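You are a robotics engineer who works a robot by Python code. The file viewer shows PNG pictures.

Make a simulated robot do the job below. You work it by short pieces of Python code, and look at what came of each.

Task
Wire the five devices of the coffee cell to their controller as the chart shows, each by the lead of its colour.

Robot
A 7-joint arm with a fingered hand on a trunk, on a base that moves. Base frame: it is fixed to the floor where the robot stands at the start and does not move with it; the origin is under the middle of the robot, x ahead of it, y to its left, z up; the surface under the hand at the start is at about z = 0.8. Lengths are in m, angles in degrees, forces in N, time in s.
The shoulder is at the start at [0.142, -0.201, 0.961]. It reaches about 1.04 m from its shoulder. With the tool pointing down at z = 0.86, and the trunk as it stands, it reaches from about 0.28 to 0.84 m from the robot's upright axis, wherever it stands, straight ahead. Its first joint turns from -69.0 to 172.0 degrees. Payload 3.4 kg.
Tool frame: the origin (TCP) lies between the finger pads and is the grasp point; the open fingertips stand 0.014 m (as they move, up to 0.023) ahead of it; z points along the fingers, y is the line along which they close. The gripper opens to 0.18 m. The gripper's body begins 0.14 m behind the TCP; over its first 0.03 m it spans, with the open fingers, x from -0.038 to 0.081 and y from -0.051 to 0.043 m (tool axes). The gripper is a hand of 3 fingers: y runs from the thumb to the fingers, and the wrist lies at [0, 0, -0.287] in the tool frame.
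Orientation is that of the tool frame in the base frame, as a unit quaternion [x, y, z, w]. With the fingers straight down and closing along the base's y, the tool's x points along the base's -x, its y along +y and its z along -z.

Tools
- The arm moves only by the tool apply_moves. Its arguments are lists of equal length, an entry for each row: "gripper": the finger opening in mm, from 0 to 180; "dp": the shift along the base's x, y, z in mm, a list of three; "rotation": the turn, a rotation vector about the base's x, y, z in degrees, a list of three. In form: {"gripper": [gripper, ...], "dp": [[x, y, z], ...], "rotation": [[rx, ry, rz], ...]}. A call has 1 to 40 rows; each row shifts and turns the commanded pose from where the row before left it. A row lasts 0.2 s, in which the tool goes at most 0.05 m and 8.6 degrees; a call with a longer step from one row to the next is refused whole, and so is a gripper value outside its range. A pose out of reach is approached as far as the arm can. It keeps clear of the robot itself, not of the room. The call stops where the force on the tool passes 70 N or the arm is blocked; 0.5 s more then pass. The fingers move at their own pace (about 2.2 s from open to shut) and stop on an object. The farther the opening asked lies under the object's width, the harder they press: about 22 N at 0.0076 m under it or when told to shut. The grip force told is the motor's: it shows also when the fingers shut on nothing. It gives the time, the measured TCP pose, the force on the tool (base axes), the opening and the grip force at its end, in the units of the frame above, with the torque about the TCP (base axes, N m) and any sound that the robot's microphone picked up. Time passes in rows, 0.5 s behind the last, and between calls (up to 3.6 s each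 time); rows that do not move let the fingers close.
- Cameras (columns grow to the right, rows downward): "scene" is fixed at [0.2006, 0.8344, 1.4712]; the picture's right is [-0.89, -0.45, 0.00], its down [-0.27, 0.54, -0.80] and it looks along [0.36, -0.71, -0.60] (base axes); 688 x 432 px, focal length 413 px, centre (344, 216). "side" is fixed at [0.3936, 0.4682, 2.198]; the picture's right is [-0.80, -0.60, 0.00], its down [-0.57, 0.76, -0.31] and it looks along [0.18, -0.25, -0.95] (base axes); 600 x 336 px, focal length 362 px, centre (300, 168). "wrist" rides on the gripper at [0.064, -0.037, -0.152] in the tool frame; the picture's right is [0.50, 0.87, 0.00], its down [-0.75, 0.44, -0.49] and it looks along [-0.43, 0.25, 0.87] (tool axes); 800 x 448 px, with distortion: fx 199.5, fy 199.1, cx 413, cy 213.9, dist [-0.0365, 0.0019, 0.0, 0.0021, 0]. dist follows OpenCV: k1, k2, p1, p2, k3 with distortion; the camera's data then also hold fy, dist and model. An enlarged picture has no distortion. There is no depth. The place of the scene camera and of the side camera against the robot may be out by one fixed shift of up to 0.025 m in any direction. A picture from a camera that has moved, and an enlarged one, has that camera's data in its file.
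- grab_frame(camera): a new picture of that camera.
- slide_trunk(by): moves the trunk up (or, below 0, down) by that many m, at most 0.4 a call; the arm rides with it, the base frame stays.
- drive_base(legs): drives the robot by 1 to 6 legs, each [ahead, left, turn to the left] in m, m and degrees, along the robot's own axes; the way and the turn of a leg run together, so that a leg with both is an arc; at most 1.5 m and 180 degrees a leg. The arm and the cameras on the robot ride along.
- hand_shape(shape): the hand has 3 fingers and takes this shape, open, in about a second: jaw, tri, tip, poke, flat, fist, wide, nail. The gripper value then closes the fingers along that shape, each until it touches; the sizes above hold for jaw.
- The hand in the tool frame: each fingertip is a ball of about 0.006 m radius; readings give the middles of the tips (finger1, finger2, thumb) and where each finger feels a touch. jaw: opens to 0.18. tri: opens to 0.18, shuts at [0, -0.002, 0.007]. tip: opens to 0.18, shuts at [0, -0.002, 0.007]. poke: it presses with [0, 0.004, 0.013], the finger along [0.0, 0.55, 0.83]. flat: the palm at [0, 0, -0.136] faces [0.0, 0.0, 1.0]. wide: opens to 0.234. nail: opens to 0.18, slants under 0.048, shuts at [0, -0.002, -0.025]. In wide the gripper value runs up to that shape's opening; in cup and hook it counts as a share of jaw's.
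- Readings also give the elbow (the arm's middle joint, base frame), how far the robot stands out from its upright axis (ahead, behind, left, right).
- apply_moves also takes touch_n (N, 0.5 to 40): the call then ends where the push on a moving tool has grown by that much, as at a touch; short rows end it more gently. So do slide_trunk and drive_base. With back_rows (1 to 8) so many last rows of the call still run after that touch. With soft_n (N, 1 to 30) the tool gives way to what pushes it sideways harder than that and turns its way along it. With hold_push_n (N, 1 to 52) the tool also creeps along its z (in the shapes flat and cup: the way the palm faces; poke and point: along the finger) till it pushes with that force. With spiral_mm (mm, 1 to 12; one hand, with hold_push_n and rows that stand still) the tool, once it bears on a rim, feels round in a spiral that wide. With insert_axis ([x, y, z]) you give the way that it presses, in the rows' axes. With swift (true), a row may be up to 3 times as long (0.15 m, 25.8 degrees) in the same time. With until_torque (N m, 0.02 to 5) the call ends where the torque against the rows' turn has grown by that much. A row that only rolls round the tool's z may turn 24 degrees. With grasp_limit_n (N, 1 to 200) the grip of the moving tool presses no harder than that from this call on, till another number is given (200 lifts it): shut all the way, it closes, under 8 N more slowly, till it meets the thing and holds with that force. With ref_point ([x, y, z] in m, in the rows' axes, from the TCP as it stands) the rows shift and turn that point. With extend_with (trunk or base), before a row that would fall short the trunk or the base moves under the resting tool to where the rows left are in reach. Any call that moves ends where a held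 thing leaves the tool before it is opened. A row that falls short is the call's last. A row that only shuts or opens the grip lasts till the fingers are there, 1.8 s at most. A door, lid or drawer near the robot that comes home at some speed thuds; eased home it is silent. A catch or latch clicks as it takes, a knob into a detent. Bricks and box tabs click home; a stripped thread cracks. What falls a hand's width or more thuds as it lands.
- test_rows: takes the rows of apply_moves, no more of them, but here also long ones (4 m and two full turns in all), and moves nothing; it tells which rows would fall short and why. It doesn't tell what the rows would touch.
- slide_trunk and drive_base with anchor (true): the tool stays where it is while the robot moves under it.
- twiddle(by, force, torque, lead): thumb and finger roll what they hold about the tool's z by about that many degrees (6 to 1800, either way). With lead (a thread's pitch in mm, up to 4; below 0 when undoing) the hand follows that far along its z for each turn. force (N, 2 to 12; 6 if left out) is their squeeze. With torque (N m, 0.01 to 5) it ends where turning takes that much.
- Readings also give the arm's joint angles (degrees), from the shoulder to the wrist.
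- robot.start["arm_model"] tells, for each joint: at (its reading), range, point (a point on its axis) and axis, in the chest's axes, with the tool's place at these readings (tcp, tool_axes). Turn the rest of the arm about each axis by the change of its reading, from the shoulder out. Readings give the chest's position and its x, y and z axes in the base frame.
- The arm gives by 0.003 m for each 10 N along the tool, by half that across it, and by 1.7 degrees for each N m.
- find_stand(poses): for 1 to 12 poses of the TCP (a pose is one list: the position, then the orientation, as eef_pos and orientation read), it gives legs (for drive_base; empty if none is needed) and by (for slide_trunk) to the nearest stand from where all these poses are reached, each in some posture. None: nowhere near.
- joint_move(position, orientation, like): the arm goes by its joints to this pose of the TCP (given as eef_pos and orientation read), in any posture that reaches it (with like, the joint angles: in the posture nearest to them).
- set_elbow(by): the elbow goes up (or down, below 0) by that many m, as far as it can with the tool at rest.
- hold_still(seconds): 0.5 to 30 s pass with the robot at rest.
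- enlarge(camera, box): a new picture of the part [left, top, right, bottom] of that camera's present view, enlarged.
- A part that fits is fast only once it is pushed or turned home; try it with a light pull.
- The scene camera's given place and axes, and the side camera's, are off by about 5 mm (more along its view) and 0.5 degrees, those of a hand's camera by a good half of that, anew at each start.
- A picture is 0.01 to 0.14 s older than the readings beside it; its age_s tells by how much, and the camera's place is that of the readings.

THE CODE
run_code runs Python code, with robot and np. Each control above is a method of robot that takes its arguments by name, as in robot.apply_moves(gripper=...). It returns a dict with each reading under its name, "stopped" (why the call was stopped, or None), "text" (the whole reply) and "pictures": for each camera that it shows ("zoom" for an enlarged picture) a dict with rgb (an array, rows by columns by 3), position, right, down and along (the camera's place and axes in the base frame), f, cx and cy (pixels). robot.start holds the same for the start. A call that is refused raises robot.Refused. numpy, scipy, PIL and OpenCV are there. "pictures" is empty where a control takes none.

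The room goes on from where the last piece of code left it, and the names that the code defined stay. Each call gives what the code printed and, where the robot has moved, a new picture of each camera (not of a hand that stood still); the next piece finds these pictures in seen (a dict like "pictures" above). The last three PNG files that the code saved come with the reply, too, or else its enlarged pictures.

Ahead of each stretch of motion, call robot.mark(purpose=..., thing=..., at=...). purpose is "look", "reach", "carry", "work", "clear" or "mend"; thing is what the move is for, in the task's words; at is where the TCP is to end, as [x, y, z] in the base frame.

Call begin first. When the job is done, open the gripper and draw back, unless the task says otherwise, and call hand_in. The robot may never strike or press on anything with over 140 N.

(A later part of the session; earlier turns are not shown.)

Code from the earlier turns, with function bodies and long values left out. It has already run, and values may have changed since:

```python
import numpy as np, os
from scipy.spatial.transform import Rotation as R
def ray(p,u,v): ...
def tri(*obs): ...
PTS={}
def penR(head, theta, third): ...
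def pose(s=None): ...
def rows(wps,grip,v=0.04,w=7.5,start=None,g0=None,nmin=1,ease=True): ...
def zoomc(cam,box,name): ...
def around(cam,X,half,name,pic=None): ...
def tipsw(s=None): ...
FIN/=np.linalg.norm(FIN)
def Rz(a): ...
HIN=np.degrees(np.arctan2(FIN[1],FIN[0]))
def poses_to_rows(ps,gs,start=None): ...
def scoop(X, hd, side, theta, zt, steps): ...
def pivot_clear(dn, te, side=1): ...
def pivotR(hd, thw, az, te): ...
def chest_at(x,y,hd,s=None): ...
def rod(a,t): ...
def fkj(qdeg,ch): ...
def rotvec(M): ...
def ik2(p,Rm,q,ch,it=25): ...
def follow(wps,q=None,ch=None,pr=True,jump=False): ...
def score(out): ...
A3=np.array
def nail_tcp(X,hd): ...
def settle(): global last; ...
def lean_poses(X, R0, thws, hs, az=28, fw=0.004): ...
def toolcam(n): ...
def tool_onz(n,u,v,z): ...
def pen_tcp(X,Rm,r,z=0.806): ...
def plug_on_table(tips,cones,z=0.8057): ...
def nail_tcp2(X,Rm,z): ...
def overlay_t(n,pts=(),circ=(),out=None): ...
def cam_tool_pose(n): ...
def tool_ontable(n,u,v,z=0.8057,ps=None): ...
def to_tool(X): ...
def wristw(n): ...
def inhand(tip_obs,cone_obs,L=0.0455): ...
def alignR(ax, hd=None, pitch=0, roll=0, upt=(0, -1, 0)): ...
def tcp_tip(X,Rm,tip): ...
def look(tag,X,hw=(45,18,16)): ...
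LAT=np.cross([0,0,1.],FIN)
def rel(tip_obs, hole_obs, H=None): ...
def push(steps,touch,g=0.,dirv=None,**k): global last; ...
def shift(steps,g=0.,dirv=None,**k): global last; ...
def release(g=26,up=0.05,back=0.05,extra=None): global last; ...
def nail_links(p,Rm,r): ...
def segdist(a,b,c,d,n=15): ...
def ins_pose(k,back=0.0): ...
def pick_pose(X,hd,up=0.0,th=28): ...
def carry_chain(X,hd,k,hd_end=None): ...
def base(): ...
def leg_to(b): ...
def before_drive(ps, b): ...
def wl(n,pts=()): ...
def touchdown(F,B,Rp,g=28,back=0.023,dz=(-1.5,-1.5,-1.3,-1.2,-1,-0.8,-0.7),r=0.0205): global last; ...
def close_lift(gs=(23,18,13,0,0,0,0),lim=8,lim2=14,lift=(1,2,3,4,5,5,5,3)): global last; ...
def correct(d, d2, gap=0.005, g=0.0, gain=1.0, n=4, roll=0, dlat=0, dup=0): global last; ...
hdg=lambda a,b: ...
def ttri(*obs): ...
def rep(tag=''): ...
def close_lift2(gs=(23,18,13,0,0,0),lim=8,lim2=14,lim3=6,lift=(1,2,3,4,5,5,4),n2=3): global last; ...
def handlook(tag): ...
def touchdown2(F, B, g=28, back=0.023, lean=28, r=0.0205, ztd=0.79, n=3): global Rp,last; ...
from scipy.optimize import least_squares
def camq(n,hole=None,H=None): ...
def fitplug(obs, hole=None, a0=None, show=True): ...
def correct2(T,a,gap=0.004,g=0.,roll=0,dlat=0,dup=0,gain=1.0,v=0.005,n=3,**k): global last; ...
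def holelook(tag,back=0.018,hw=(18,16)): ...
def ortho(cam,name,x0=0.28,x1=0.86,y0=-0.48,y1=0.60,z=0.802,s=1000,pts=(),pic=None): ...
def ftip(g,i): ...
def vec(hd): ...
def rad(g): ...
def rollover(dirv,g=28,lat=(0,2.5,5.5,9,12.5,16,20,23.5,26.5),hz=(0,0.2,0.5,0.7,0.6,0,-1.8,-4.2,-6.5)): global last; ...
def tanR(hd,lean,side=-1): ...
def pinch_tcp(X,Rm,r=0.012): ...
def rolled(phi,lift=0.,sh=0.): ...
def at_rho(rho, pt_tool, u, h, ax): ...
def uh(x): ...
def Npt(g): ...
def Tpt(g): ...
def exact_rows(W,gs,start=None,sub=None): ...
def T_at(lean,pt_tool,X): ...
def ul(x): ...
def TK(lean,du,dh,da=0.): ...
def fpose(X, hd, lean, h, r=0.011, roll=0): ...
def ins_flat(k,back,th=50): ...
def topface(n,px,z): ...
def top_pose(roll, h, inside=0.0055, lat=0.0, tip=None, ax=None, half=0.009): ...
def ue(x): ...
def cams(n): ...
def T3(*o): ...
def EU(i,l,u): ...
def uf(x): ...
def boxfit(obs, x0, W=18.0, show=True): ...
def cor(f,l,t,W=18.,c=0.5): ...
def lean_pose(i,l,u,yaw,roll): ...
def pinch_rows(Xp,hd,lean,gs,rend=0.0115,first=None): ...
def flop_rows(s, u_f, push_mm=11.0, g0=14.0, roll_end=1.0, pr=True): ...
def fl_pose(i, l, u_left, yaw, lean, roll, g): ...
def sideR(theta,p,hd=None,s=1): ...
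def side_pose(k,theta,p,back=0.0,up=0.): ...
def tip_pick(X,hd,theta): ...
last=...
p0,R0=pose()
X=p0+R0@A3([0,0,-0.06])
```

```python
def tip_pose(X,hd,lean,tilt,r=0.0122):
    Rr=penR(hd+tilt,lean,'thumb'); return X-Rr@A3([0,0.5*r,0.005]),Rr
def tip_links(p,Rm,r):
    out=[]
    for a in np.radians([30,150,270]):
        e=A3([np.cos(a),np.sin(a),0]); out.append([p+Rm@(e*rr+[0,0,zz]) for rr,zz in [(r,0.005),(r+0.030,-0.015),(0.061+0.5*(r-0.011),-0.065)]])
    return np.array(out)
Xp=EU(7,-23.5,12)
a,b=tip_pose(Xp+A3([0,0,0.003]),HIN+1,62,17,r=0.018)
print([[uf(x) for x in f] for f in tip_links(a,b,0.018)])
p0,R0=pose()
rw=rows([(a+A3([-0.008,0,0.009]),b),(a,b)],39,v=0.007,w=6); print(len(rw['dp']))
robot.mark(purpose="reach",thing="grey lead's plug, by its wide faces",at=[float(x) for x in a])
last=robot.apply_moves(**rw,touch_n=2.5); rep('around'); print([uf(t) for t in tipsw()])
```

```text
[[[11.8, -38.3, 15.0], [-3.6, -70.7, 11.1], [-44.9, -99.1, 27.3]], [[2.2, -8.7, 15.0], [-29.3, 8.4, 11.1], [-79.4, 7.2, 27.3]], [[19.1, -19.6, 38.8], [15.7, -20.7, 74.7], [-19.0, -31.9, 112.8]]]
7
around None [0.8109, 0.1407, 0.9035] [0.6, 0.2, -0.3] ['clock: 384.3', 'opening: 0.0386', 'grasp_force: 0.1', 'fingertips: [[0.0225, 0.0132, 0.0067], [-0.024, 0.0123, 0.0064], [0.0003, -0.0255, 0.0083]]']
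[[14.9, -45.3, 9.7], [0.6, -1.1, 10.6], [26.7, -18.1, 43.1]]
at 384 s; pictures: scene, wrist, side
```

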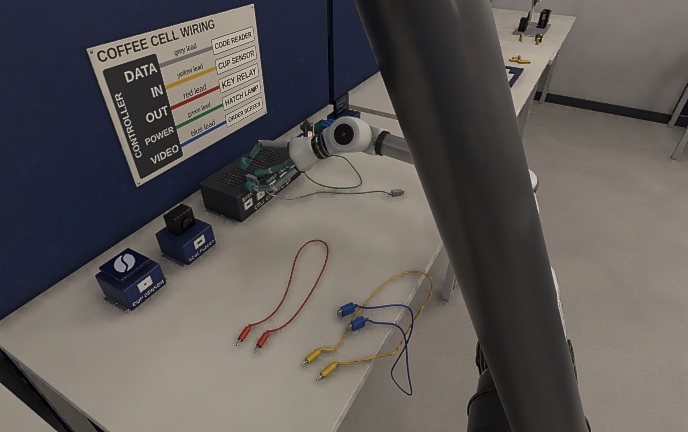

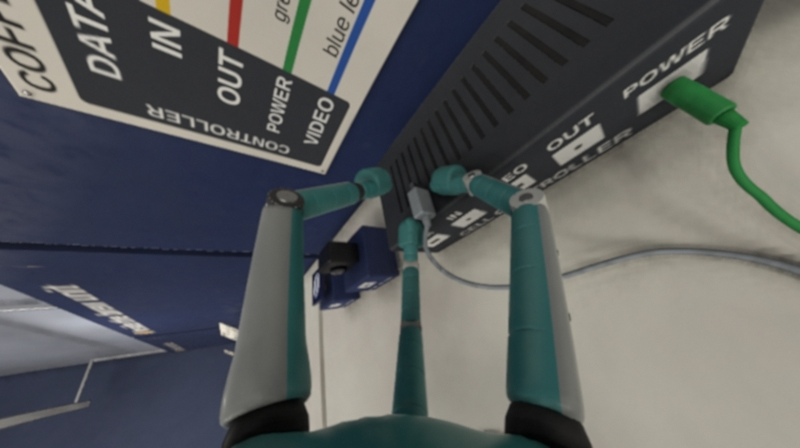

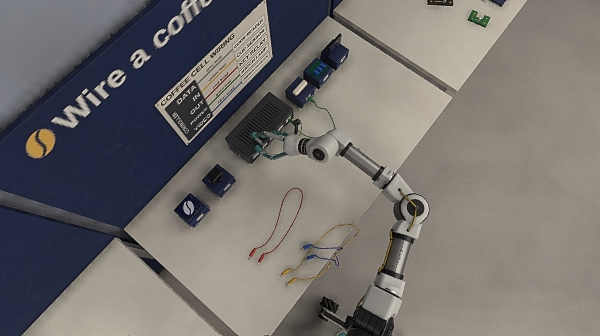

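```python
look('d',EU(10,-23.5,10),hw=(40,22,18))
```

```text
at 384 s; pictures: d1.png, d2.png, d3.png
```

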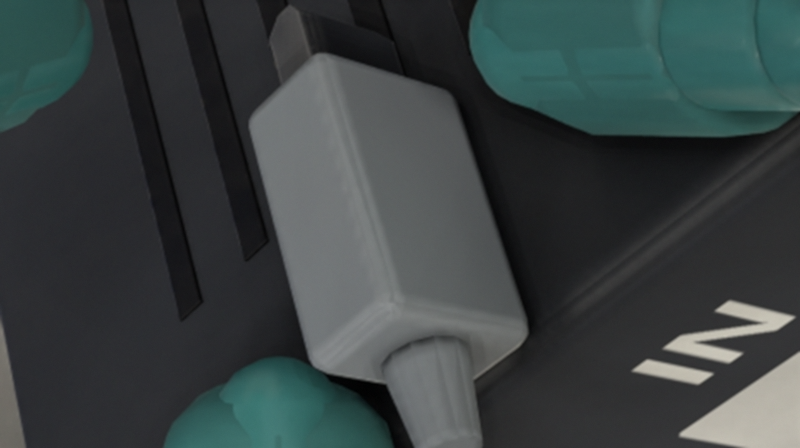

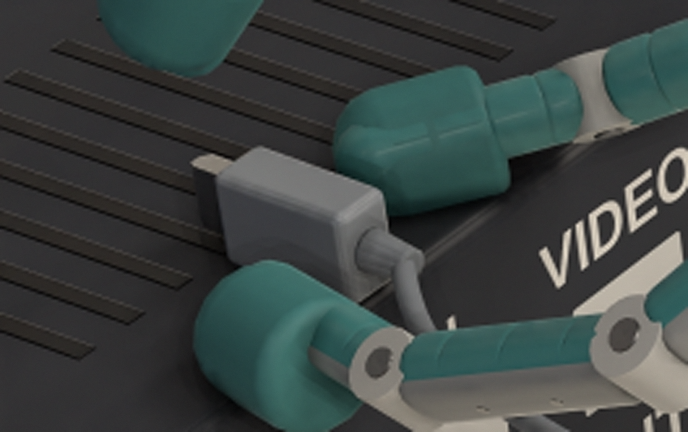

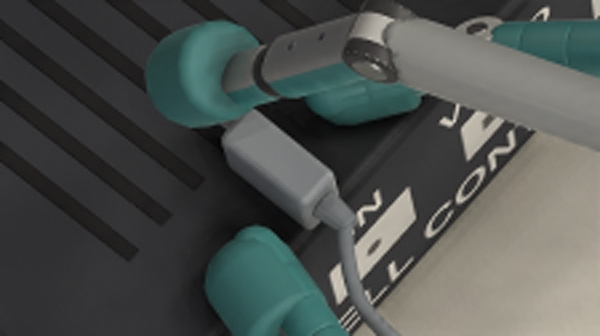

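```python
obs=[('d1',250,122,cor(1,1,1)),('d1',322,56,cor(1,-1,1)),('d1',450,93,cor(1,-1,-1)),('d1',311,365,cor(0,1,1)),('d1',392,302,cor(0,-1,1)),('d1',527,335,cor(0,-1,-1)),
('d2',260,149,cor(1,-1,1)),('d2',219,178,cor(1,1,1)),('d2',229,258,cor(1,1,-1)),('d2',380,192,cor(0,-1,1)),('d2',335,219,cor(0,1,1)),('d2',350,300,cor(0,1,-1)),
('d3',252,112,cor(1,-1,1)),('d3',223,139,cor(1,1,1)),('d3',331,172,cor(0,-1,1)),('d3',303,203,cor(0,1,1)),('d3',308,228,cor(0,1,-1))]
Xb,Qb=boxfit(obs,(EU(0,-23,9),HIN,0,0))
for t in tipsw(): print((Qb.T@(t-Xb)*1000).round(1))
p0,R0=pose(); print('hand yaw vs plug',np.degrees(np.arcsin((Qb.T@R0[:,0])[0])))
```

```text
rear [-0.4, -20.9, 8.5] [0.8024 0.144  0.8875] yaw -1.3 pitch 0.6 roll 0.7 rms 0.38 cam shifts [ 1.4  1.1 -0.2  0.9  1.6 -0.2]
[ 15.9 -24.    1.3]
[ 0.5 19.9  1.9]
[27.4  3.9 34.3]
hand yaw vs plug 19.536831494117273
at 384 s; pictures: none, as the robot has not moved
```

```python
Xp=Xb+Qb@A3([7.5,0.6,2.8])/1000
hdp=HIN-1.3
rs=[0.0235,0.019,0.015,0.0128,0.0128,0.0128]; gs=[33.,28.,24.,0.,0.,0.]
W=[tip_pose(Xp,hdp,62,18.5,r=r) for r in rs]
rw=exact_rows(W,gs); print(np.round(rw['dp'],1))
last=robot.apply_moves(**rw,grasp_limit_n=6); rep('pinched')
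for t in tipsw(): print((Qb.T@(t-Xb)*1000).round(1))
```

```text
[[ 0.1  3.7 -0.4]
 [-1.  -0.3 -2. ]
 [-0.9 -0.2 -1.8]
 [-0.5 -0.1 -1. ]
 [ 0.   0.   0. ]
 [ 0.   0.   0. ]]
pinched None [0.8088, 0.1443, 0.9] [0.8, -0.1, -0.2] ['clock: 386.2', 'opening: 0.0095', 'grasp_force: 6.1', 'fingertips: [[0.0124, 0.0057, 0.0066], [-0.0093, 0.0051, 0.0068], [-0.0003, -0.0071, 0.0057]]', 'touch: [[0.0073, 0.0055, 0.0066], [-0.0052, 0.0048, 0.0055], [0.0001, -0.0024, 0.0087]]']
[ 13.4 -10.    4.4]
[ 6.9 10.8  4.7]
[14.3  3.8 16. ]
at 386 s; pictures: scene, wrist, side
```

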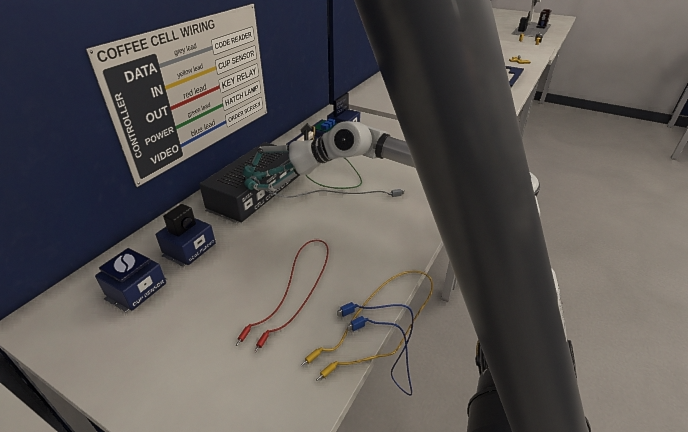

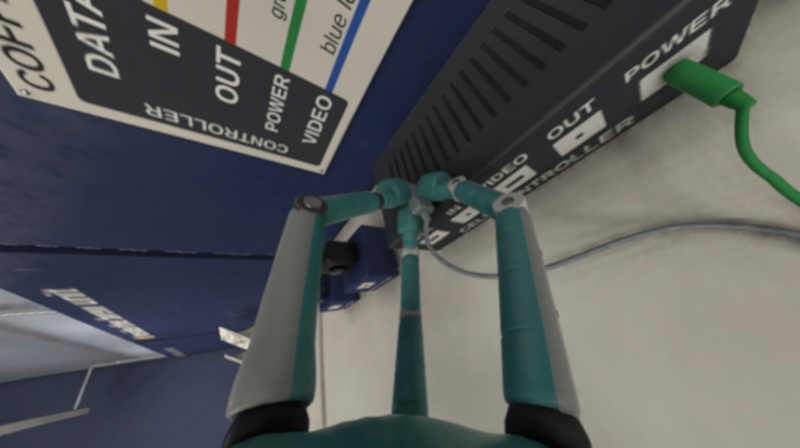

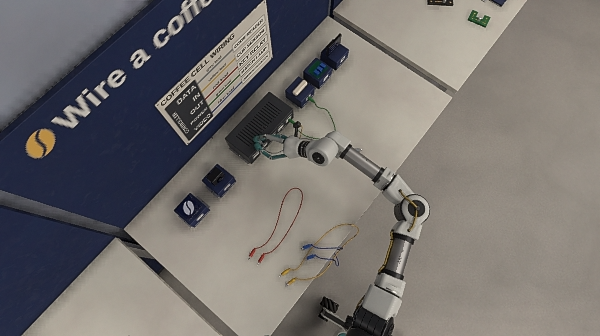

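```python
look('d',EU(10,-21,10),hw=(40,22,18))
```

```text
at 386 s; pictures: d1.png, d2.png, d3.png
```

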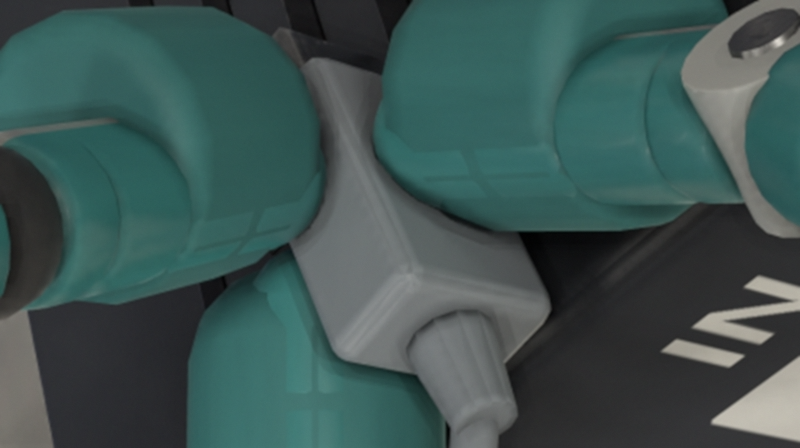

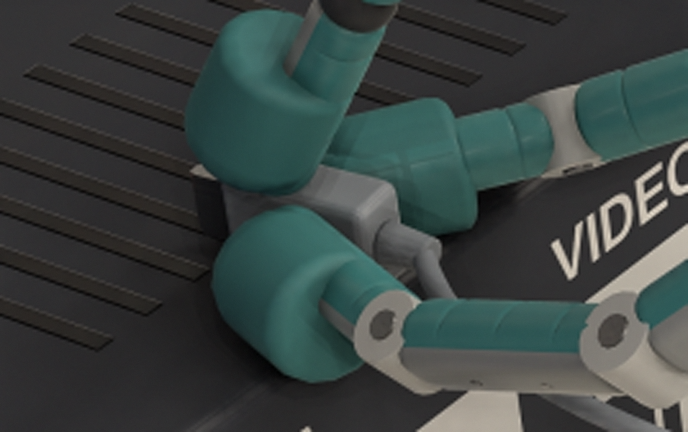

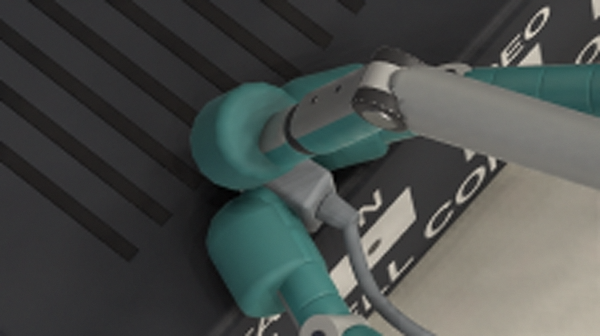

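```python
obs=[('d1',313,60,cor(1,-1,1)),('d1',340,356,cor(0,1,1)),('d1',413,272,cor(0,-1,1)),('d1',549,305,cor(0,-1,-1)),('d1',286,30,(36.3,-2,6)),
('d2',395,185,cor(0,-1,1)),('d2',352,212,cor(0,1,1)),('d2',191,175,(36.3,2.2,6)),
('d3',330,173,cor(0,-1,1)),('d3',305,205,cor(0,1,1)),('d3',312,232,cor(0,1,-1))]
Xb2,Qb2=boxfit(obs,(Xb,HIN,0,0))
p0,R0=pose()
for t in tipsw(): print((Qb2.T@(t-Xb2)*1000).round(1))
Xt=R0.T@(Xb2-p0); Qt=R0.T@Qb2
print('in tool',Xt*1000,Qt.round(3))
def flatQ(hd=None,pitch=0,roll=-90): return R.from_euler('ZYX',[HIN if hd is None else hd,-pitch,roll],degrees=True).as_matrix()
def hand_for(tipX,Q,L=0.0365):
    Rr=Q@Qt.T; return tipX-Q[:,0]*L-Rr@Xt,Rr
a,b=hand_for(PTS['CODE'],flatQ())
print('tool z',b[:,2].round(3),'x',b[:,0].round(3)); print(np.round(tip_links(a,b,0.0125),4))
print(PTS['CODE'])
```

```text
rear [0.3, -20.3, 8.4] [0.8032 0.1445 0.8874] yaw 6.9 pitch 0.1 roll 0.8 rms 0.4 cam shifts [ 0.3  0.5 -0.4 -0.1  1.  -0.2]
[ 10.9 -12.2   4.6]
[7.6 9.2 4.8]
[13.8  1.3 16.2]
in tool [-1.6155 13.6452  1.0575] [[ 0.177 -0.984  0.01 ]
 [-0.458 -0.092 -0.884]
 [ 0.871  0.151 -0.467]]
tool z [ 0.851 -0.502 -0.151] x [0.177 0.003 0.984]
[[[0.783  0.3626 0.8501]
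  [0.7632 0.3598 0.8801]
  [0.7188 0.3766 0.9049]]

 [[0.7792 0.3626 0.8288]
  [0.7501 0.3596 0.8076]
  [0.6999 0.3763 0.7997]]

 [[0.7903 0.3788 0.8377]
  [0.7881 0.4148 0.838 ]
  [0.7551 0.4566 0.8438]]]
[0.8103 0.3567 0.8391]
at 386 s; pictures: none, as the robot has not moved
```

```python
Hole=PTS['CODE'].copy()
tip0=Xb2+Qb2[:,0]*0.0365
W=[hand_for(tip0+A3([-0.012,0.003,0.018]),flatQ(HIN+7,0,-3)),
   hand_for(A3([0.785,0.20,0.915]),flatQ(HIN+6,-3,-35)),
   hand_for(A3([0.772,0.29,0.895]),flatQ(HIN+3,-6,-72)),
   hand_for(Hole-FIN*0.022+A3([0,0,0.014]),flatQ(HIN,-6.5,-90))]
for a,b in W:
    L=tip_links(a,b,0.0125); print(a.round(3),'f2',L[1].round(3).tolist(),'th',L[2,1].round(3))
Wf=W+[hand_for(Hole+FIN*0.0095,flatQ(HIN,-6.5,-90))]
o=follow(Wf); print(np.round(o[-1][3],3)); print(np.round(tip_links(*Wf[-1],0.0125)[1],4))
rw=rows(W,0,v=0.022,w=7); print(len(rw['dp'])); print(robot.test_rows(**rw)['text'][:200])
```

```text
[0.797 0.148 0.918] f2 [[0.796, 0.158, 0.91], [0.765, 0.177, 0.904], [0.714, 0.181, 0.918]] th [0.803 0.153 0.963]
[0.754 0.205 0.927] f2 [[0.753, 0.209, 0.914], [0.722, 0.222, 0.9], [0.671, 0.234, 0.911]] th [0.761 0.232 0.962]
[0.742 0.301 0.903] f2 [[0.74, 0.297, 0.89], [0.709, 0.299, 0.872], [0.658, 0.315, 0.874]] th [0.749 0.344 0.914]
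[0.758 0.371 0.857] f2 [[0.756, 0.364, 0.846], [0.725, 0.361, 0.829], [0.674, 0.377, 0.827]] th [0.766 0.416 0.855]
[  5.  93.  28.  82. -71.  39. -24.] err 0.0 margin 54 elbow [0.2  0.06 0.98] wrist [0.55 0.09 1.05]
[  13.   96.   29.  104. -112.   55.   -4.] err 0.0 margin 40 elbow [0.2  0.06 1.01] wrist [0.51 0.23 1.07]
[  -6.  126.   34.  119. -134.   73.   19.] err 0.0 margin 21 elbow [0.3  0.16 1.16] wrist [0.5  0.41 1.01]
[ -29.  140.   47.  116. -143.   93.   19.] err 0.0 margin 7 elbow [0.4  0.24 1.13] wrist [0.52 0.52 0.93]
[ -34.  140.   51.  110. -146.   91.   16.] err 0.0 margin 7 elbow [0.42 0.24 1.1 ] wrist [0.55 0.51 0.91]
[[0.102 0.506 0.96 ]
 [0.112 0.432 0.96 ]
 [0.197 0.368 1.006]
 [0.415 0.241 1.104]
 [0.488 0.327 1.068]
 [0.552 0.514 0.915]
 [0.597 0.487 0.901]]
[[0.7877 0.3622 0.8324]
 [0.7565 0.3593 0.8147]
 [0.7056 0.3761 0.8125]]
17
every row is in reach
fingertips at the last pose, as now bent (base frame): [[0.764, 0.362, 0.867], [0.759, 0.363, 0.846], [0.766, 0.374, 0.854]]
at 386 s; pictures: scene, wrist, side
```

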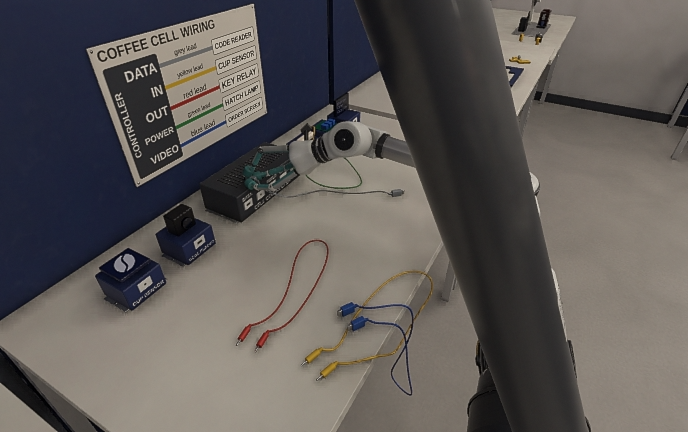

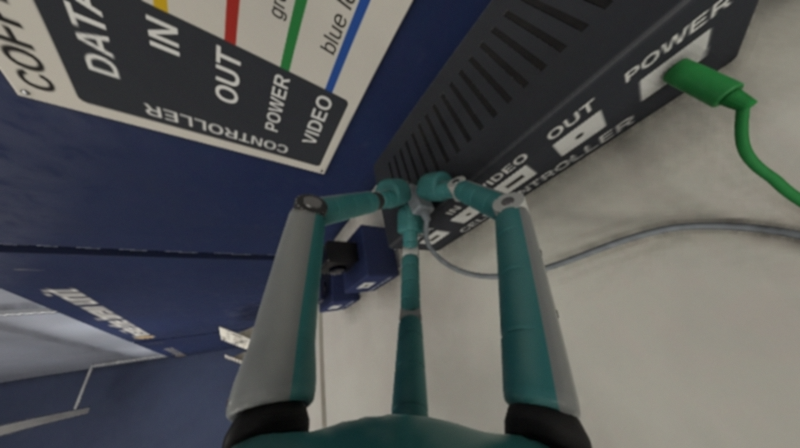

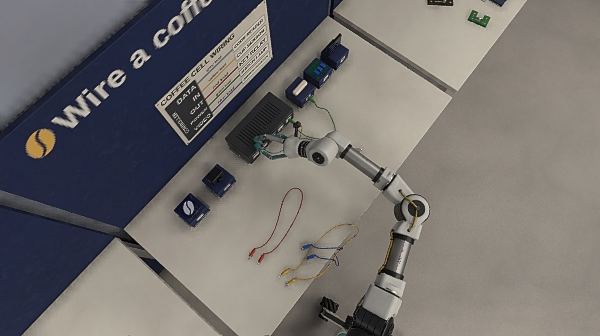

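```python
robot.mark(purpose="carry",thing="grey lead's plug to the CODE READER",at=[float(x) for x in Wf[-1][0]])
last=robot.apply_moves(**rw); rep('hover')
```

```text
hover None [0.7573, 0.37, 0.8567] [-0.1, 0.5, -0.4] ['clock: 391.1', 'opening: 0.0073', 'grasp_force: 6.8', 'fingertips: [[0.0112, 0.0073, 0.0069], [-0.0093, 0.0051, 0.0068], [-0.0003, -0.0061, 0.0064]]', 'touch: [[0.0073, 0.0061, 0.007], [-0.0053, 0.0061, 0.0053], [0.0004, -0.0007, 0.0092]]']
at 391 s; pictures: scene, wrist, side
```

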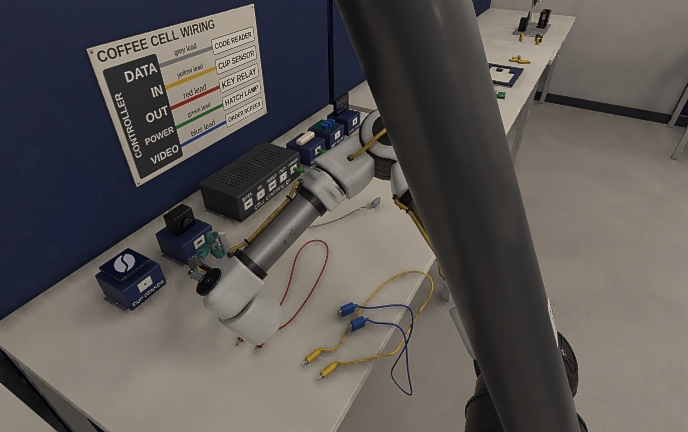

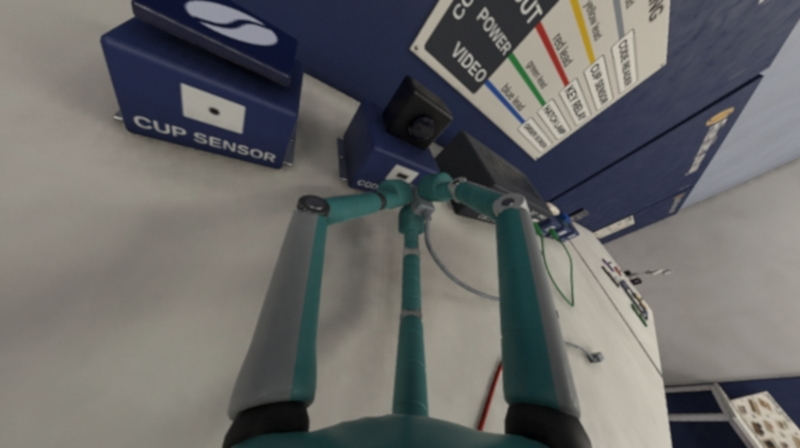

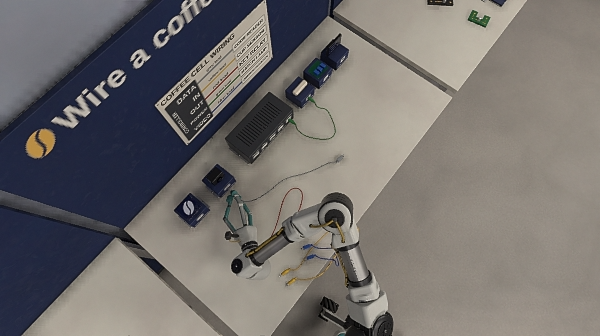

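```python
look('d',Hole-FIN*0.028+A3([0,0,0.008]),hw=(50,24,20))
```

```text
at 391 s; pictures: d1.png, d2.png, d3.png
```

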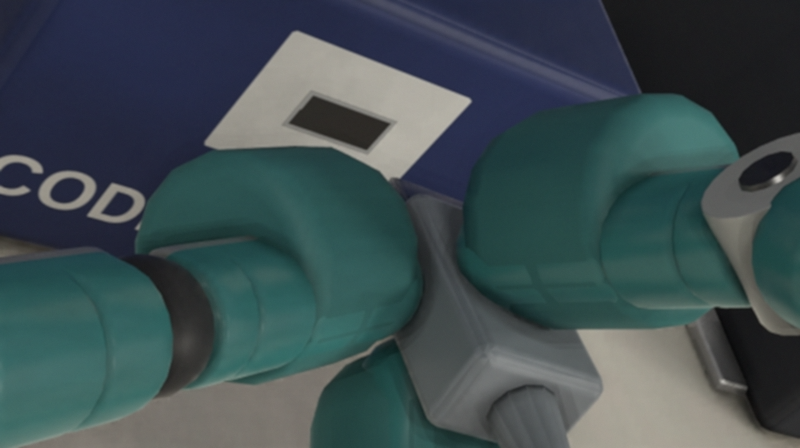

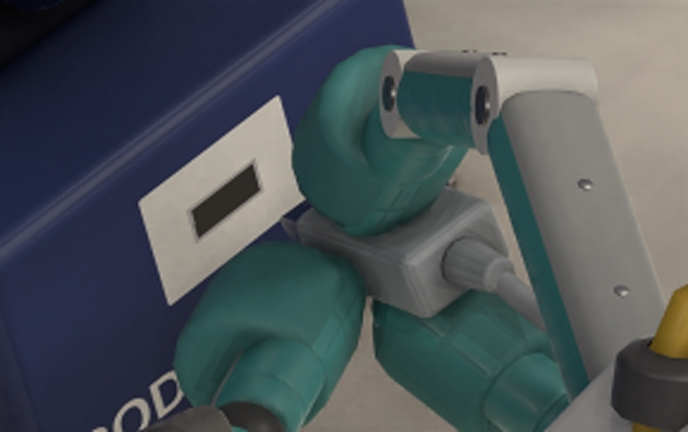

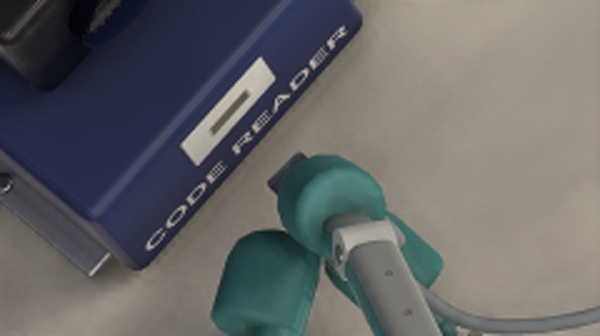

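```python
def flatfit(obs,hole,X0=None,Q0=None,show=True,prior=0.0):
    p,Rm=pose(); X0=p+Rm@Xt if X0 is None else X0; Q0=Rm@Qt if Q0 is None else Q0
    cm={n:camq(n,hole) for n in set(o[0] for o in obs)}
    def un(x): return X0+x[:3]/1000,R.from_rotvec(x[3:6]).as_matrix()@Q0
    def res(x):
        X,Q=un(x); r=[]
        for n,u,v,m in obs:
            o,d=ray(cm[n],u,v); P=X+Q@A3(m,float)/1000; r+=list(((P-o)-d*((P-o)@d))*1000)
        return np.r_[r,x[3:6]*prior]
    s=least_squares(res,np.zeros(6)); X,Q=un(s.x); e=R.from_matrix(Q).as_euler('ZYX',degrees=True)
    T=X+Q[:,0]*0.0365; d=T-Hole
    if show:
        print('tip in,left,up',(A3([d@FIN,d@LAT,d[2]])*1000).round(1),'yaw',round(e[0]-HIN,1),'pitch',round(-e[1],1),'roll',round(e[2],1),'rms',np.sqrt(np.mean(s.fun**2)).round(2),'| moved in hand',s.x[:3].round(1),np.degrees(s.x[3:]).round(1))
        print('res',np.linalg.norm(s.fun[:3*len(obs)].reshape(-1,3),axis=1).round(1))
    return X,Q,T
HO={'d1':(340,121),'d2':(226,200),'d3':(229,113)}
Xh,r=tri(*[(cams(n),*HO[n]) for n in HO]); print(Xh.round(4),r,Hole)
obs=[('d1',418,196,cor(1,-1,1)),('d1',430,424,cor(0,1,1)),('d1',487,348,cor(0,-1,1)),('d1',602,385,cor(0,-1,-1)),('d1',396,180,(36.3,-2.1,5.8)),
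('d2',408,262,cor(0,-1,1)),('d2',425,316,cor(0,1,1)),('d2',487,197,cor(0,-1,-1)),('d2',300,222,cor(1,-1,1)),('d2',283,220,(36.3,-2.1,5.8)),
('d3',268,182,(36.3,-2.1,5.8)),('d3',300,153,(36.3,-2.1,-5.8))]
X,Q,T=flatfit(obs,HO)
p0,R0=pose(); print((R0.T@Q).round(3))
for t in tipsw(): print((Q.T@(t-X)*1000).round(1))
# slot and plate corners
for nm,o in (('plate TL',(('d1',296,31),('d2',139,201),('d3',181,146))),('plate TR',(('d1',471,101),('d2',279,96),('d3',260,57))),('plate BL',(('d1',206,146),('d2',170,305),('d3',196,166))),('slot TL',(('d1',312,94),('d2',190,211))),('slot TR',(('d1',391,123),('d2',253,163))),('slot BL',(('d1',289,122),('d2',197,238))),('slot BR',(('d1',367,150),('d2',261,189)))):
    P,r=tri(*[(camq(n,HO),u,v) for n,u,v in o]); d=(P-Hole)*1000; print(nm,A3([d@FIN,d@LAT,d[2]]).round(1),r)
```

```text
[0.8078 0.3565 0.8422] [2.8, 2.1, 1.5] [0.8103 0.3567 0.8391]
tip in,left,up [-25.6   2.7  12.1] yaw -5.5 pitch -11.9 roll -91.8 rms 0.39 | moved in hand [-1.7  7.6  1.9] [-1.2  5.7 -5.3]
res [0.9 1.3 0.3 0.6 0.5 0.6 0.7 0.8 0.7 0.7 0.4 0.4]
[[ 0.077 -0.997  0.007]
 [-0.379 -0.036 -0.925]
 [ 0.922  0.069 -0.381]]
[ 11.9 -10.6  -3.5]
[11.   9.9 -1.6]
[15.6  1.3  9. ]
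plate TL [ 0.  15.  11.1] [0.2, 0.3, 0.0]
plate TR [  0.5 -15.3  10.4] [0.1, 0.1, 0.0]
plate BL [  0.4  14.8 -11.2] [0.5, 0.1, 0.4]
slot TL [0.  6.7 2.7] [0.2, 0.2]
slot TR [ 0.1 -6.9  2.6] [0.1, 0.1]
slot BL [-0.7  7.3 -2.2] [0.2, 0.2]
slot BR [ 0.6 -7.4 -3.6] [0.1, 0.1]
at 391 s; pictures: none, as the robot has not moved
```

```python
def flatcorr(X,Q,gap=0.004,tilt=17.5,dup=0.,dlat=0.,n=3,v=0.006,g=0.,**k):
    global last
    p,Rm=pose(); T=X+Q[:,0]*0.0365
    e=R.from_matrix(Q).as_euler('ZYX',degrees=True)
    def rot(pit): return flatQ(HIN,pit,-90)@Q.T
    def tl(pit): x=(rot(pit)@Rm)[:,0]; return np.degrees(np.arctan2(x@FIN,x[2]))
    pit=-e[1]; pit-=tilt-tl(pit); dR=rot(pit)
    pn=(Hole-FIN*gap+LAT*dlat+A3([0,0,dup]))+dR@(p-T)
    print('shift',((pn-p)*1000).round(1),'rot',R.from_matrix(dR).as_rotvec(degrees=True).round(1),'plug pitch',round(pit,1))
    rw=rows([(pn,dR@Rm)],g,v=v,w=3,nmin=n)
    for key,val in (('gripper',float(g)),('dp',[0,0,0]),('rotation',[0,0,0])): rw[key].append(val)
    last=robot.apply_moves(**rw,**k); rep()
Xt_old,Qt_old=Xt.copy(),Qt.copy()
flatcorr(X,Q,gap=0.005,dup=0.001,touch_n=4)
```

```text
shift [ 19.8  -6.2 -10.3] rot [1.9 1.  5.1] plug pitch -13.1
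 None [0.7786, 0.3646, 0.8455] [0.4, -0.1, -0.7] ['clock: 393.5', 'opening: 0.0091', 'grasp_force: 6.1', 'fingertips: [[0.0115, 0.0062, 0.0072], [-0.0093, 0.0051, 0.0068], [-0.0001, -0.0064, 0.0054]]', 'touch: [[0.0064, 0.0055, 0.007], [-0.005, 0.0063, 0.0054], [0.0, -0.0009, 0.0082]]']
at 394 s; pictures: scene, wrist, side
```

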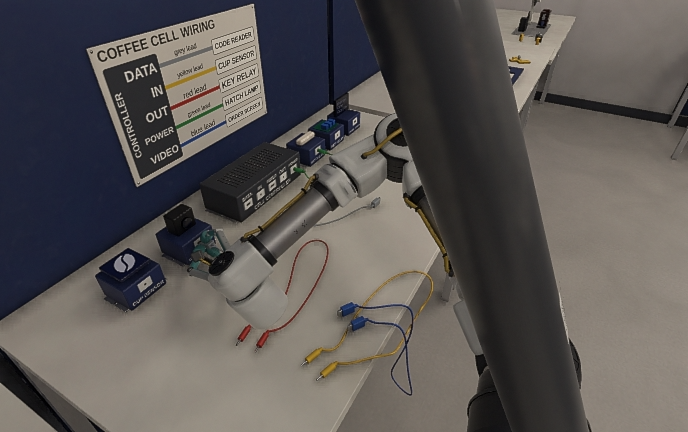

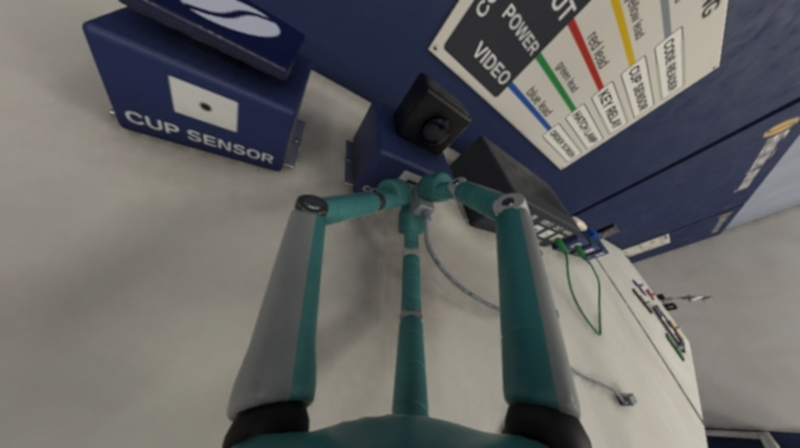

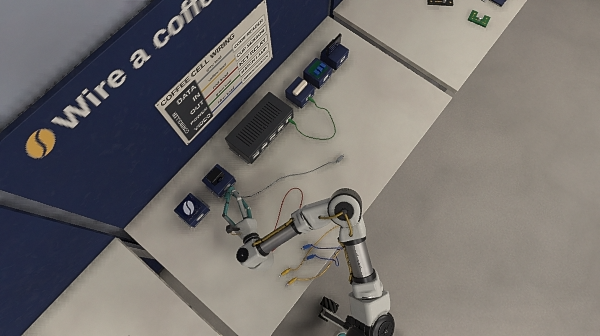

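```python
look('d',Hole-FIN*0.018+A3([0,0,0.003]),hw=(42,19,16))
```

```text
at 394 s; pictures: d1.png, d2.png, d3.png
```

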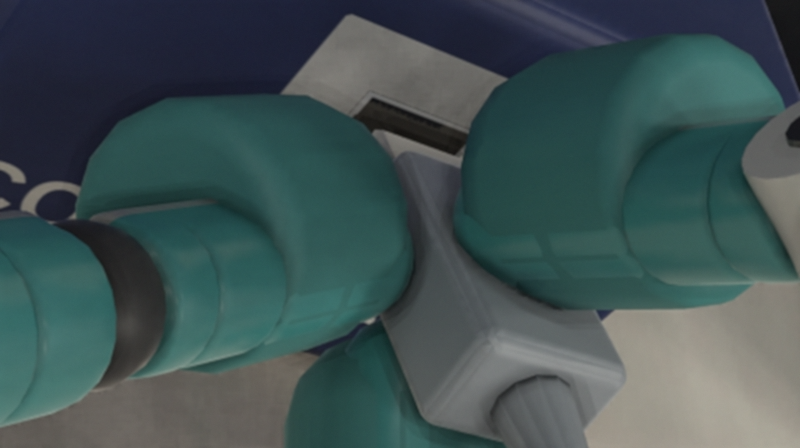

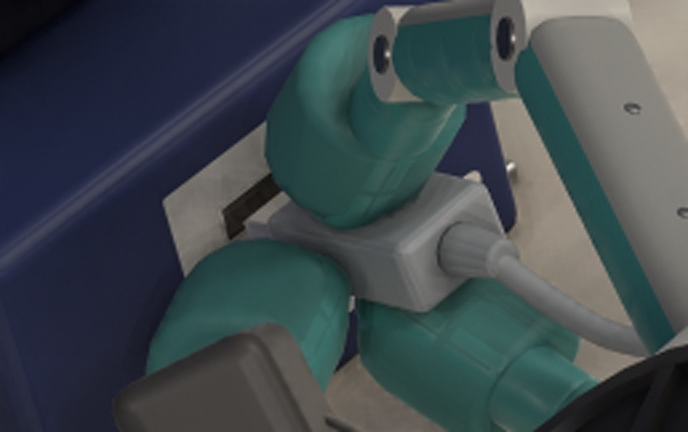

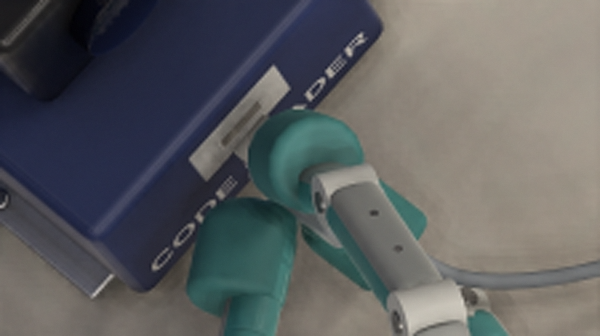

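```python
_camq=camq
def camq(n,hole=None,H=None):
    if hole and n in hole and len(hole[n])==3:
        u,v,off=hole[n]; return _camq(n,{n:(u,v)},Hole+(FIN*off[0]+LAT*off[1]+A3([0,0,off[2]]))/1000)
    return _camq(n,hole,H)
PTL=(0,15,10.9); STL=(0,6.75,2.65)
HO={'d1':(349,14,PTL),'d2':(163,202,PTL),'d3':(241,123)}
for n,u,v in (('d1',372,98),('d2',223,209),('d3',189,160)):
    o,d=ray(camq(n,HO),u,v); P=o+d*((Hole-o)@FIN)/(d@FIN); dd=(P-Hole)*1000; print(n,round(dd@LAT,1),round(dd[2],1))
obs=[('d1',402,155,cor(1,-1,1)),('d1',424,418,cor(0,1,1)),('d1',490,340,cor(0,-1,1)),('d1',625,375,cor(0,-1,-1)),('d1',375,131,(36.3,-2.1,5.8)),
('d2',400,250,cor(0,-1,1)),('d2',420,313,cor(0,1,1)),('d2',482,183,cor(0,-1,-1)),('d2',268,224,cor(1,-1,1)),('d2',247,226,(36.3,-2.1,5.8)),
('d3',236,152,(36.3,-2.1,5.8))]
X,Q,T=flatfit(obs,HO)
p0,R0=pose(); print((R0.T@Q).round(3))
P,r=tri((camq('d1',HO),375,131),(camq('d2',HO),247,226),(camq('d3',HO),236,152)); d=(P-Hole)*1000; print('tongue corner',A3([d@FIN,d@LAT,d[2]]).round(1),r)
print(np.round(tip_links(p0,R0,0.0115)[1],4))
```

```text
d1 6.3 2.3
d2 5.9 2.7
d3 15.4 10.6
tip in,left,up [-4.6  0.6  0. ] yaw 1.3 pitch -13.3 roll -88.8 rms 0.34 | moved in hand [-3.3  6.3  2.2] [-0.8  5.6 -3.7]
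res [0.6 0.9 0.2 0.7 0.3 0.7 0.7 0.4 0.8 0.6 0.3]
[[ 0.08  -0.997  0.02 ]
 [-0.403 -0.05  -0.914]
 [ 0.912  0.065 -0.406]]
tongue corner [-4.5  6.3  1.8] [0.3, 0.2, 0.1]
[[0.7775 0.3573 0.8353]
 [0.7463 0.3523 0.8181]
 [0.6939 0.3644 0.8171]]
at 394 s; pictures: none, as the robot has not moved
```

```python
robot.mark(purpose="work",thing="grey lead's plug into the CODE READER",at=[float(x) for x in p0+FIN*0.014-A3([0,0,0.006])])
def mv(steps,touch=None,g=0.,rot=None,**k):
    # steps: (in,left,up) in mm
    global last
    p0=pose()[0]; kw=dict(k)
    if touch: kw['touch_n']=touch
    last=robot.apply_moves(gripper=[g]*len(steps) if np.isscalar(g) else list(g),dp=[list(FIN*a+LAT*b+A3([0,0,c])) for a,b,c in steps],rotation=rot or [[0,0,0]]*len(steps),**kw)
    d=(pose()[0]-p0)*1000
    print('moved in,left,up',A3([d@FIN,d@LAT,d[2]]).round(1),'F',last['ft_force'],'|',last['stopped'],'|',[l for l in last['text'].split('\n') if any(x in l for x in ['sound','click','heard','fingertips','touch:','grasp_f','mean'])])
mv([(2,-0.3,0),(2,-0.2,0),(1.5,0,0),(1.2,0,-0.1),(0.8,0,-0.3)],2.5)
```

```text
moved in,left,up [ 4.1 -1.1  0.3] F [-0.8, 0.5, -0.1] | stopped in row 5: the force on the tool changed by as much as was asked; the commanded pose now lies on the row's line, as far along as the tool got | ['grasp_force: 5.9', 'fingertips: [[0.0115, 0.0062, 0.0072], [-0.0093, 0.0051, 0.0068], [-0.0001, -0.0064, 0.0054]]', 'touch: [[0.0073, 0.0066, 0.0069], [-0.0049, 0.0053, 0.006], [-0.0001, -0.0012, 0.0086]]']
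at 395 s; pictures: scene, wrist, side
```

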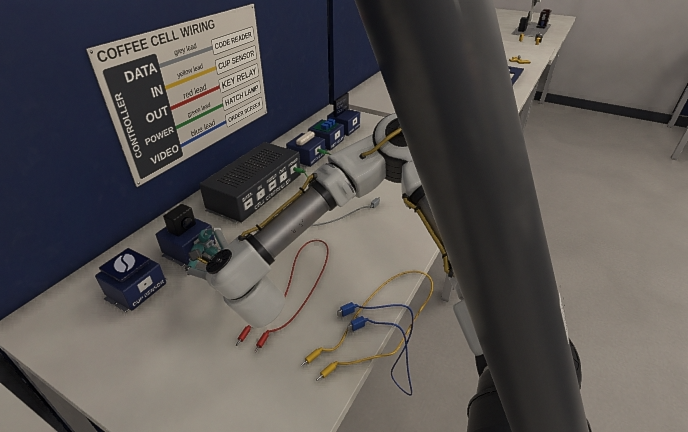

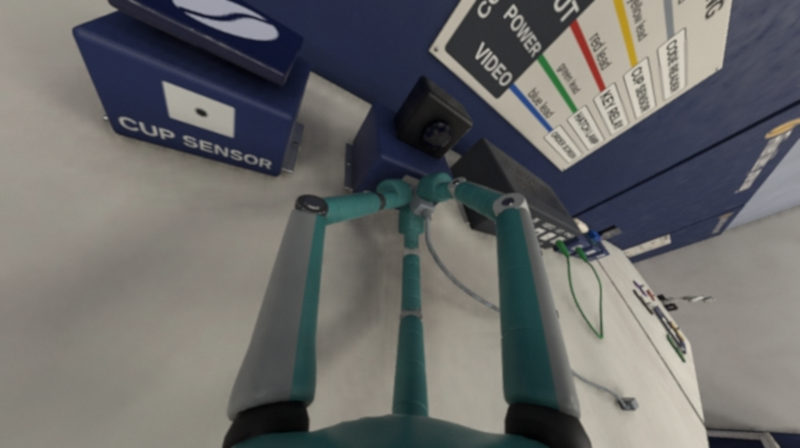

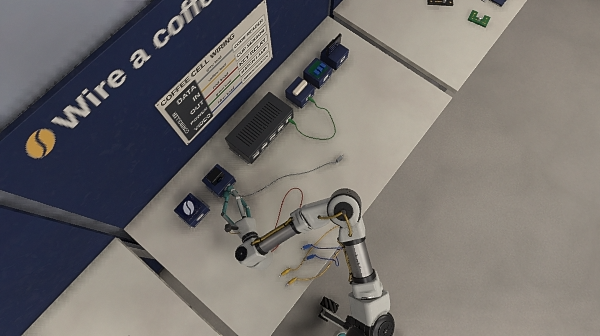

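```python
look('d',Hole-FIN*0.012+A3([0,0,0.003]),hw=(42,19,16))
```

```text
at 395 s; pictures: d1.png, d2.png, d3.png
```

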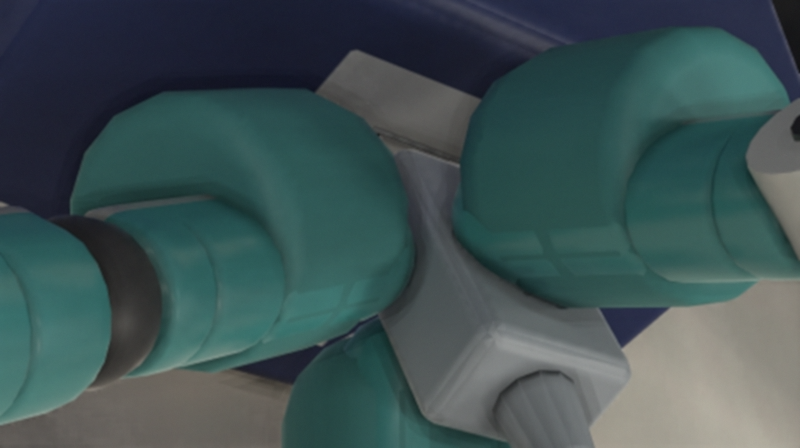

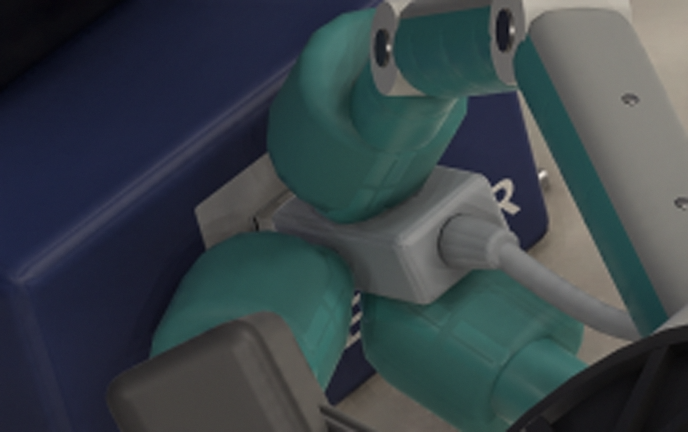

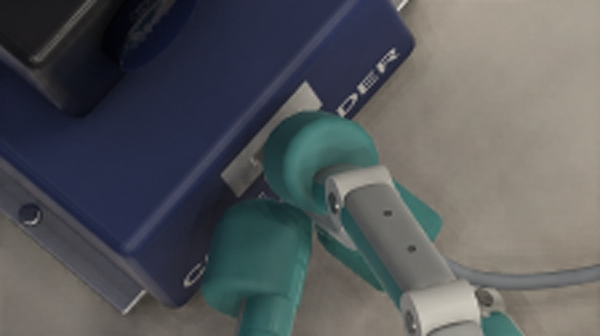

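```python
HO={'d1':(354,50,PTL),'d2':(195,210,PTL)}
obs=[('d1',402,153,cor(1,-1,1)),('d1',424,415,cor(0,1,1)),('d1',493,334,cor(0,-1,1)),('d1',630,370,cor(0,-1,-1)),
('d2',395,240,cor(0,-1,1)),('d2',423,305,cor(0,1,1)),('d2',487,176,cor(0,-1,-1)),('d2',272,219,cor(1,-1,1))]
X,Q,T=flatfit(obs,HO)
zoomc('wrist',[398,172,428,192],'e1'); around('scene',Hole,8,'e2'); around('side',Hole,8,'e3')
```

```text
tip in,left,up [ 2.  -0.1  0.1] yaw 1.2 pitch -12.9 roll -89.2 rms 0.35 | moved in hand [-0.9  6.7  1.7] [-1.1  5.1 -3.8]
res [0.2 0.9 0.3 0.6 1.  0.8 0.4 0.1]
at 395 s; pictures: e1.png, e2.png, e3.png
```

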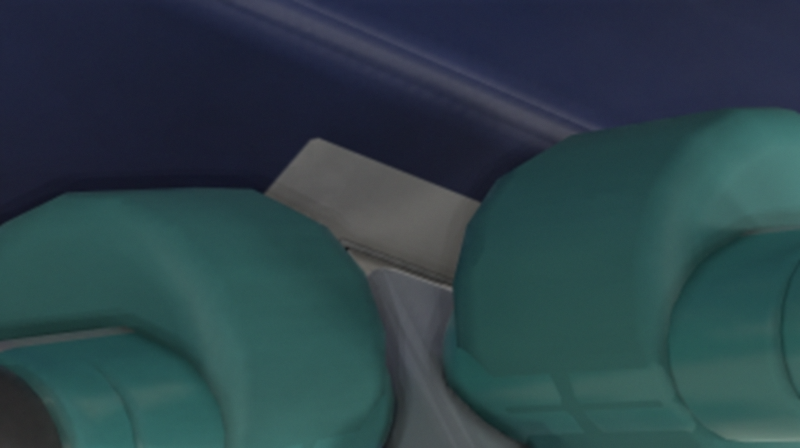

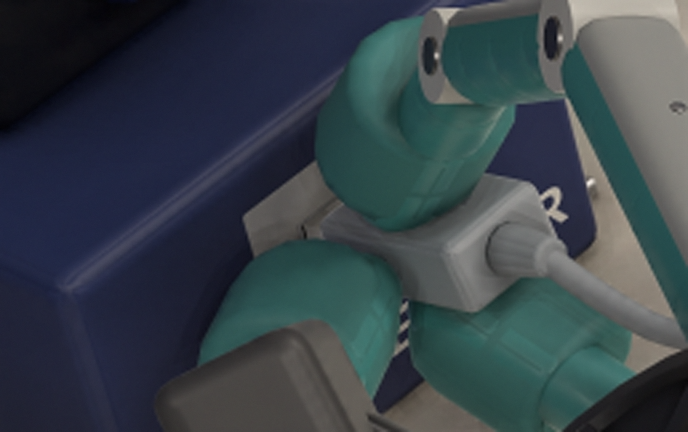

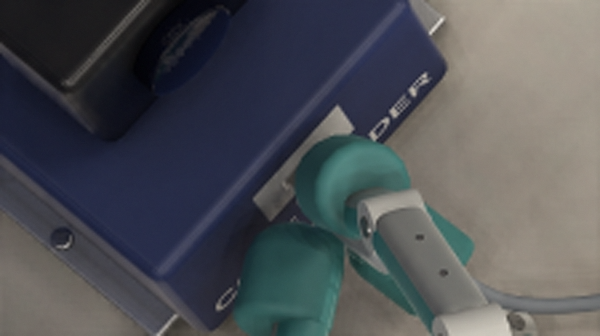

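```python
mv([(0.9,0,-0.9),(0.7,0,-1.2),(0.5,0,-1.3),(0.5,0,-1.3),(0.6,0,-1.1),(0.8,0,-0.6),(0,0,0),(0,0,0)],6)
```

```text
moved in,left,up [ 0.3  1.4 -4.7] F [-1.6, 0.3, 1.7] | stopped in row 8: the force on the tool changed by as much as was asked; the commanded pose now lies on the row's line, as far along as the tool got | ['mean force: [-5.62, 1.02, 2.8]', 'grasp_force: 5.8', 'fingertips: [[0.0109, 0.0072, 0.0057], [-0.0093, 0.0051, 0.0068], [-0.0001, -0.0064, 0.0054]]', 'touch: [[0.0077, 0.007, 0.0081], [-0.006, 0.0053, 0.0068], [0.0, -0.0001, 0.008]]']
at 397 s; pictures: scene, wrist, side
```

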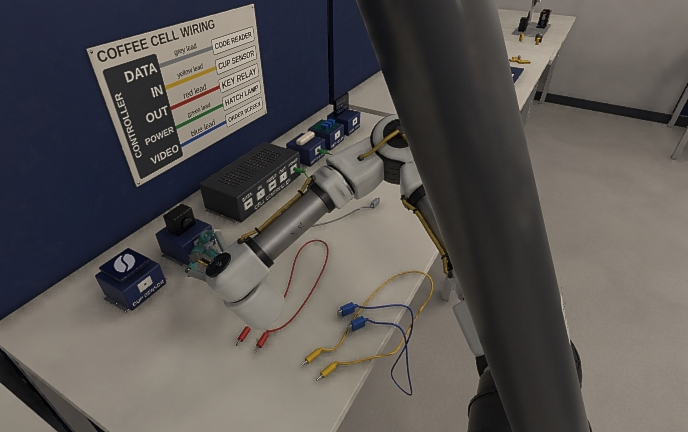

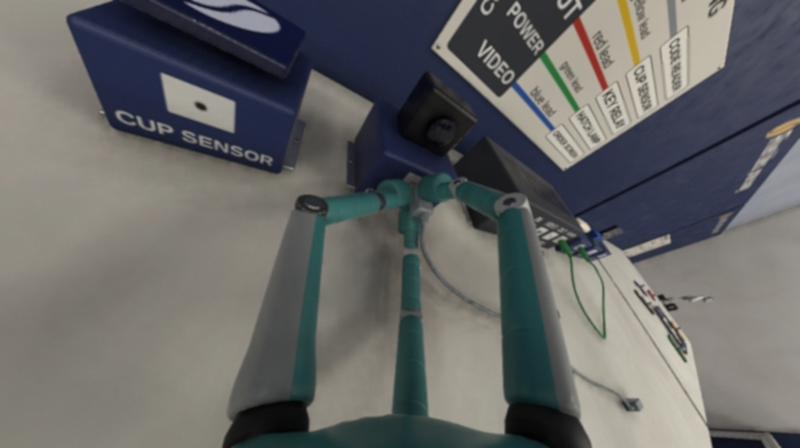

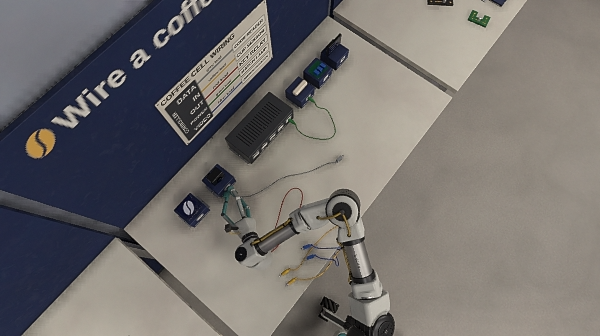

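```python
look('d',Hole-FIN*0.012+A3([0,0,0.003]),hw=(42,19,16))
```

```text
at 397 s; pictures: d1.png, d2.png, d3.png
```

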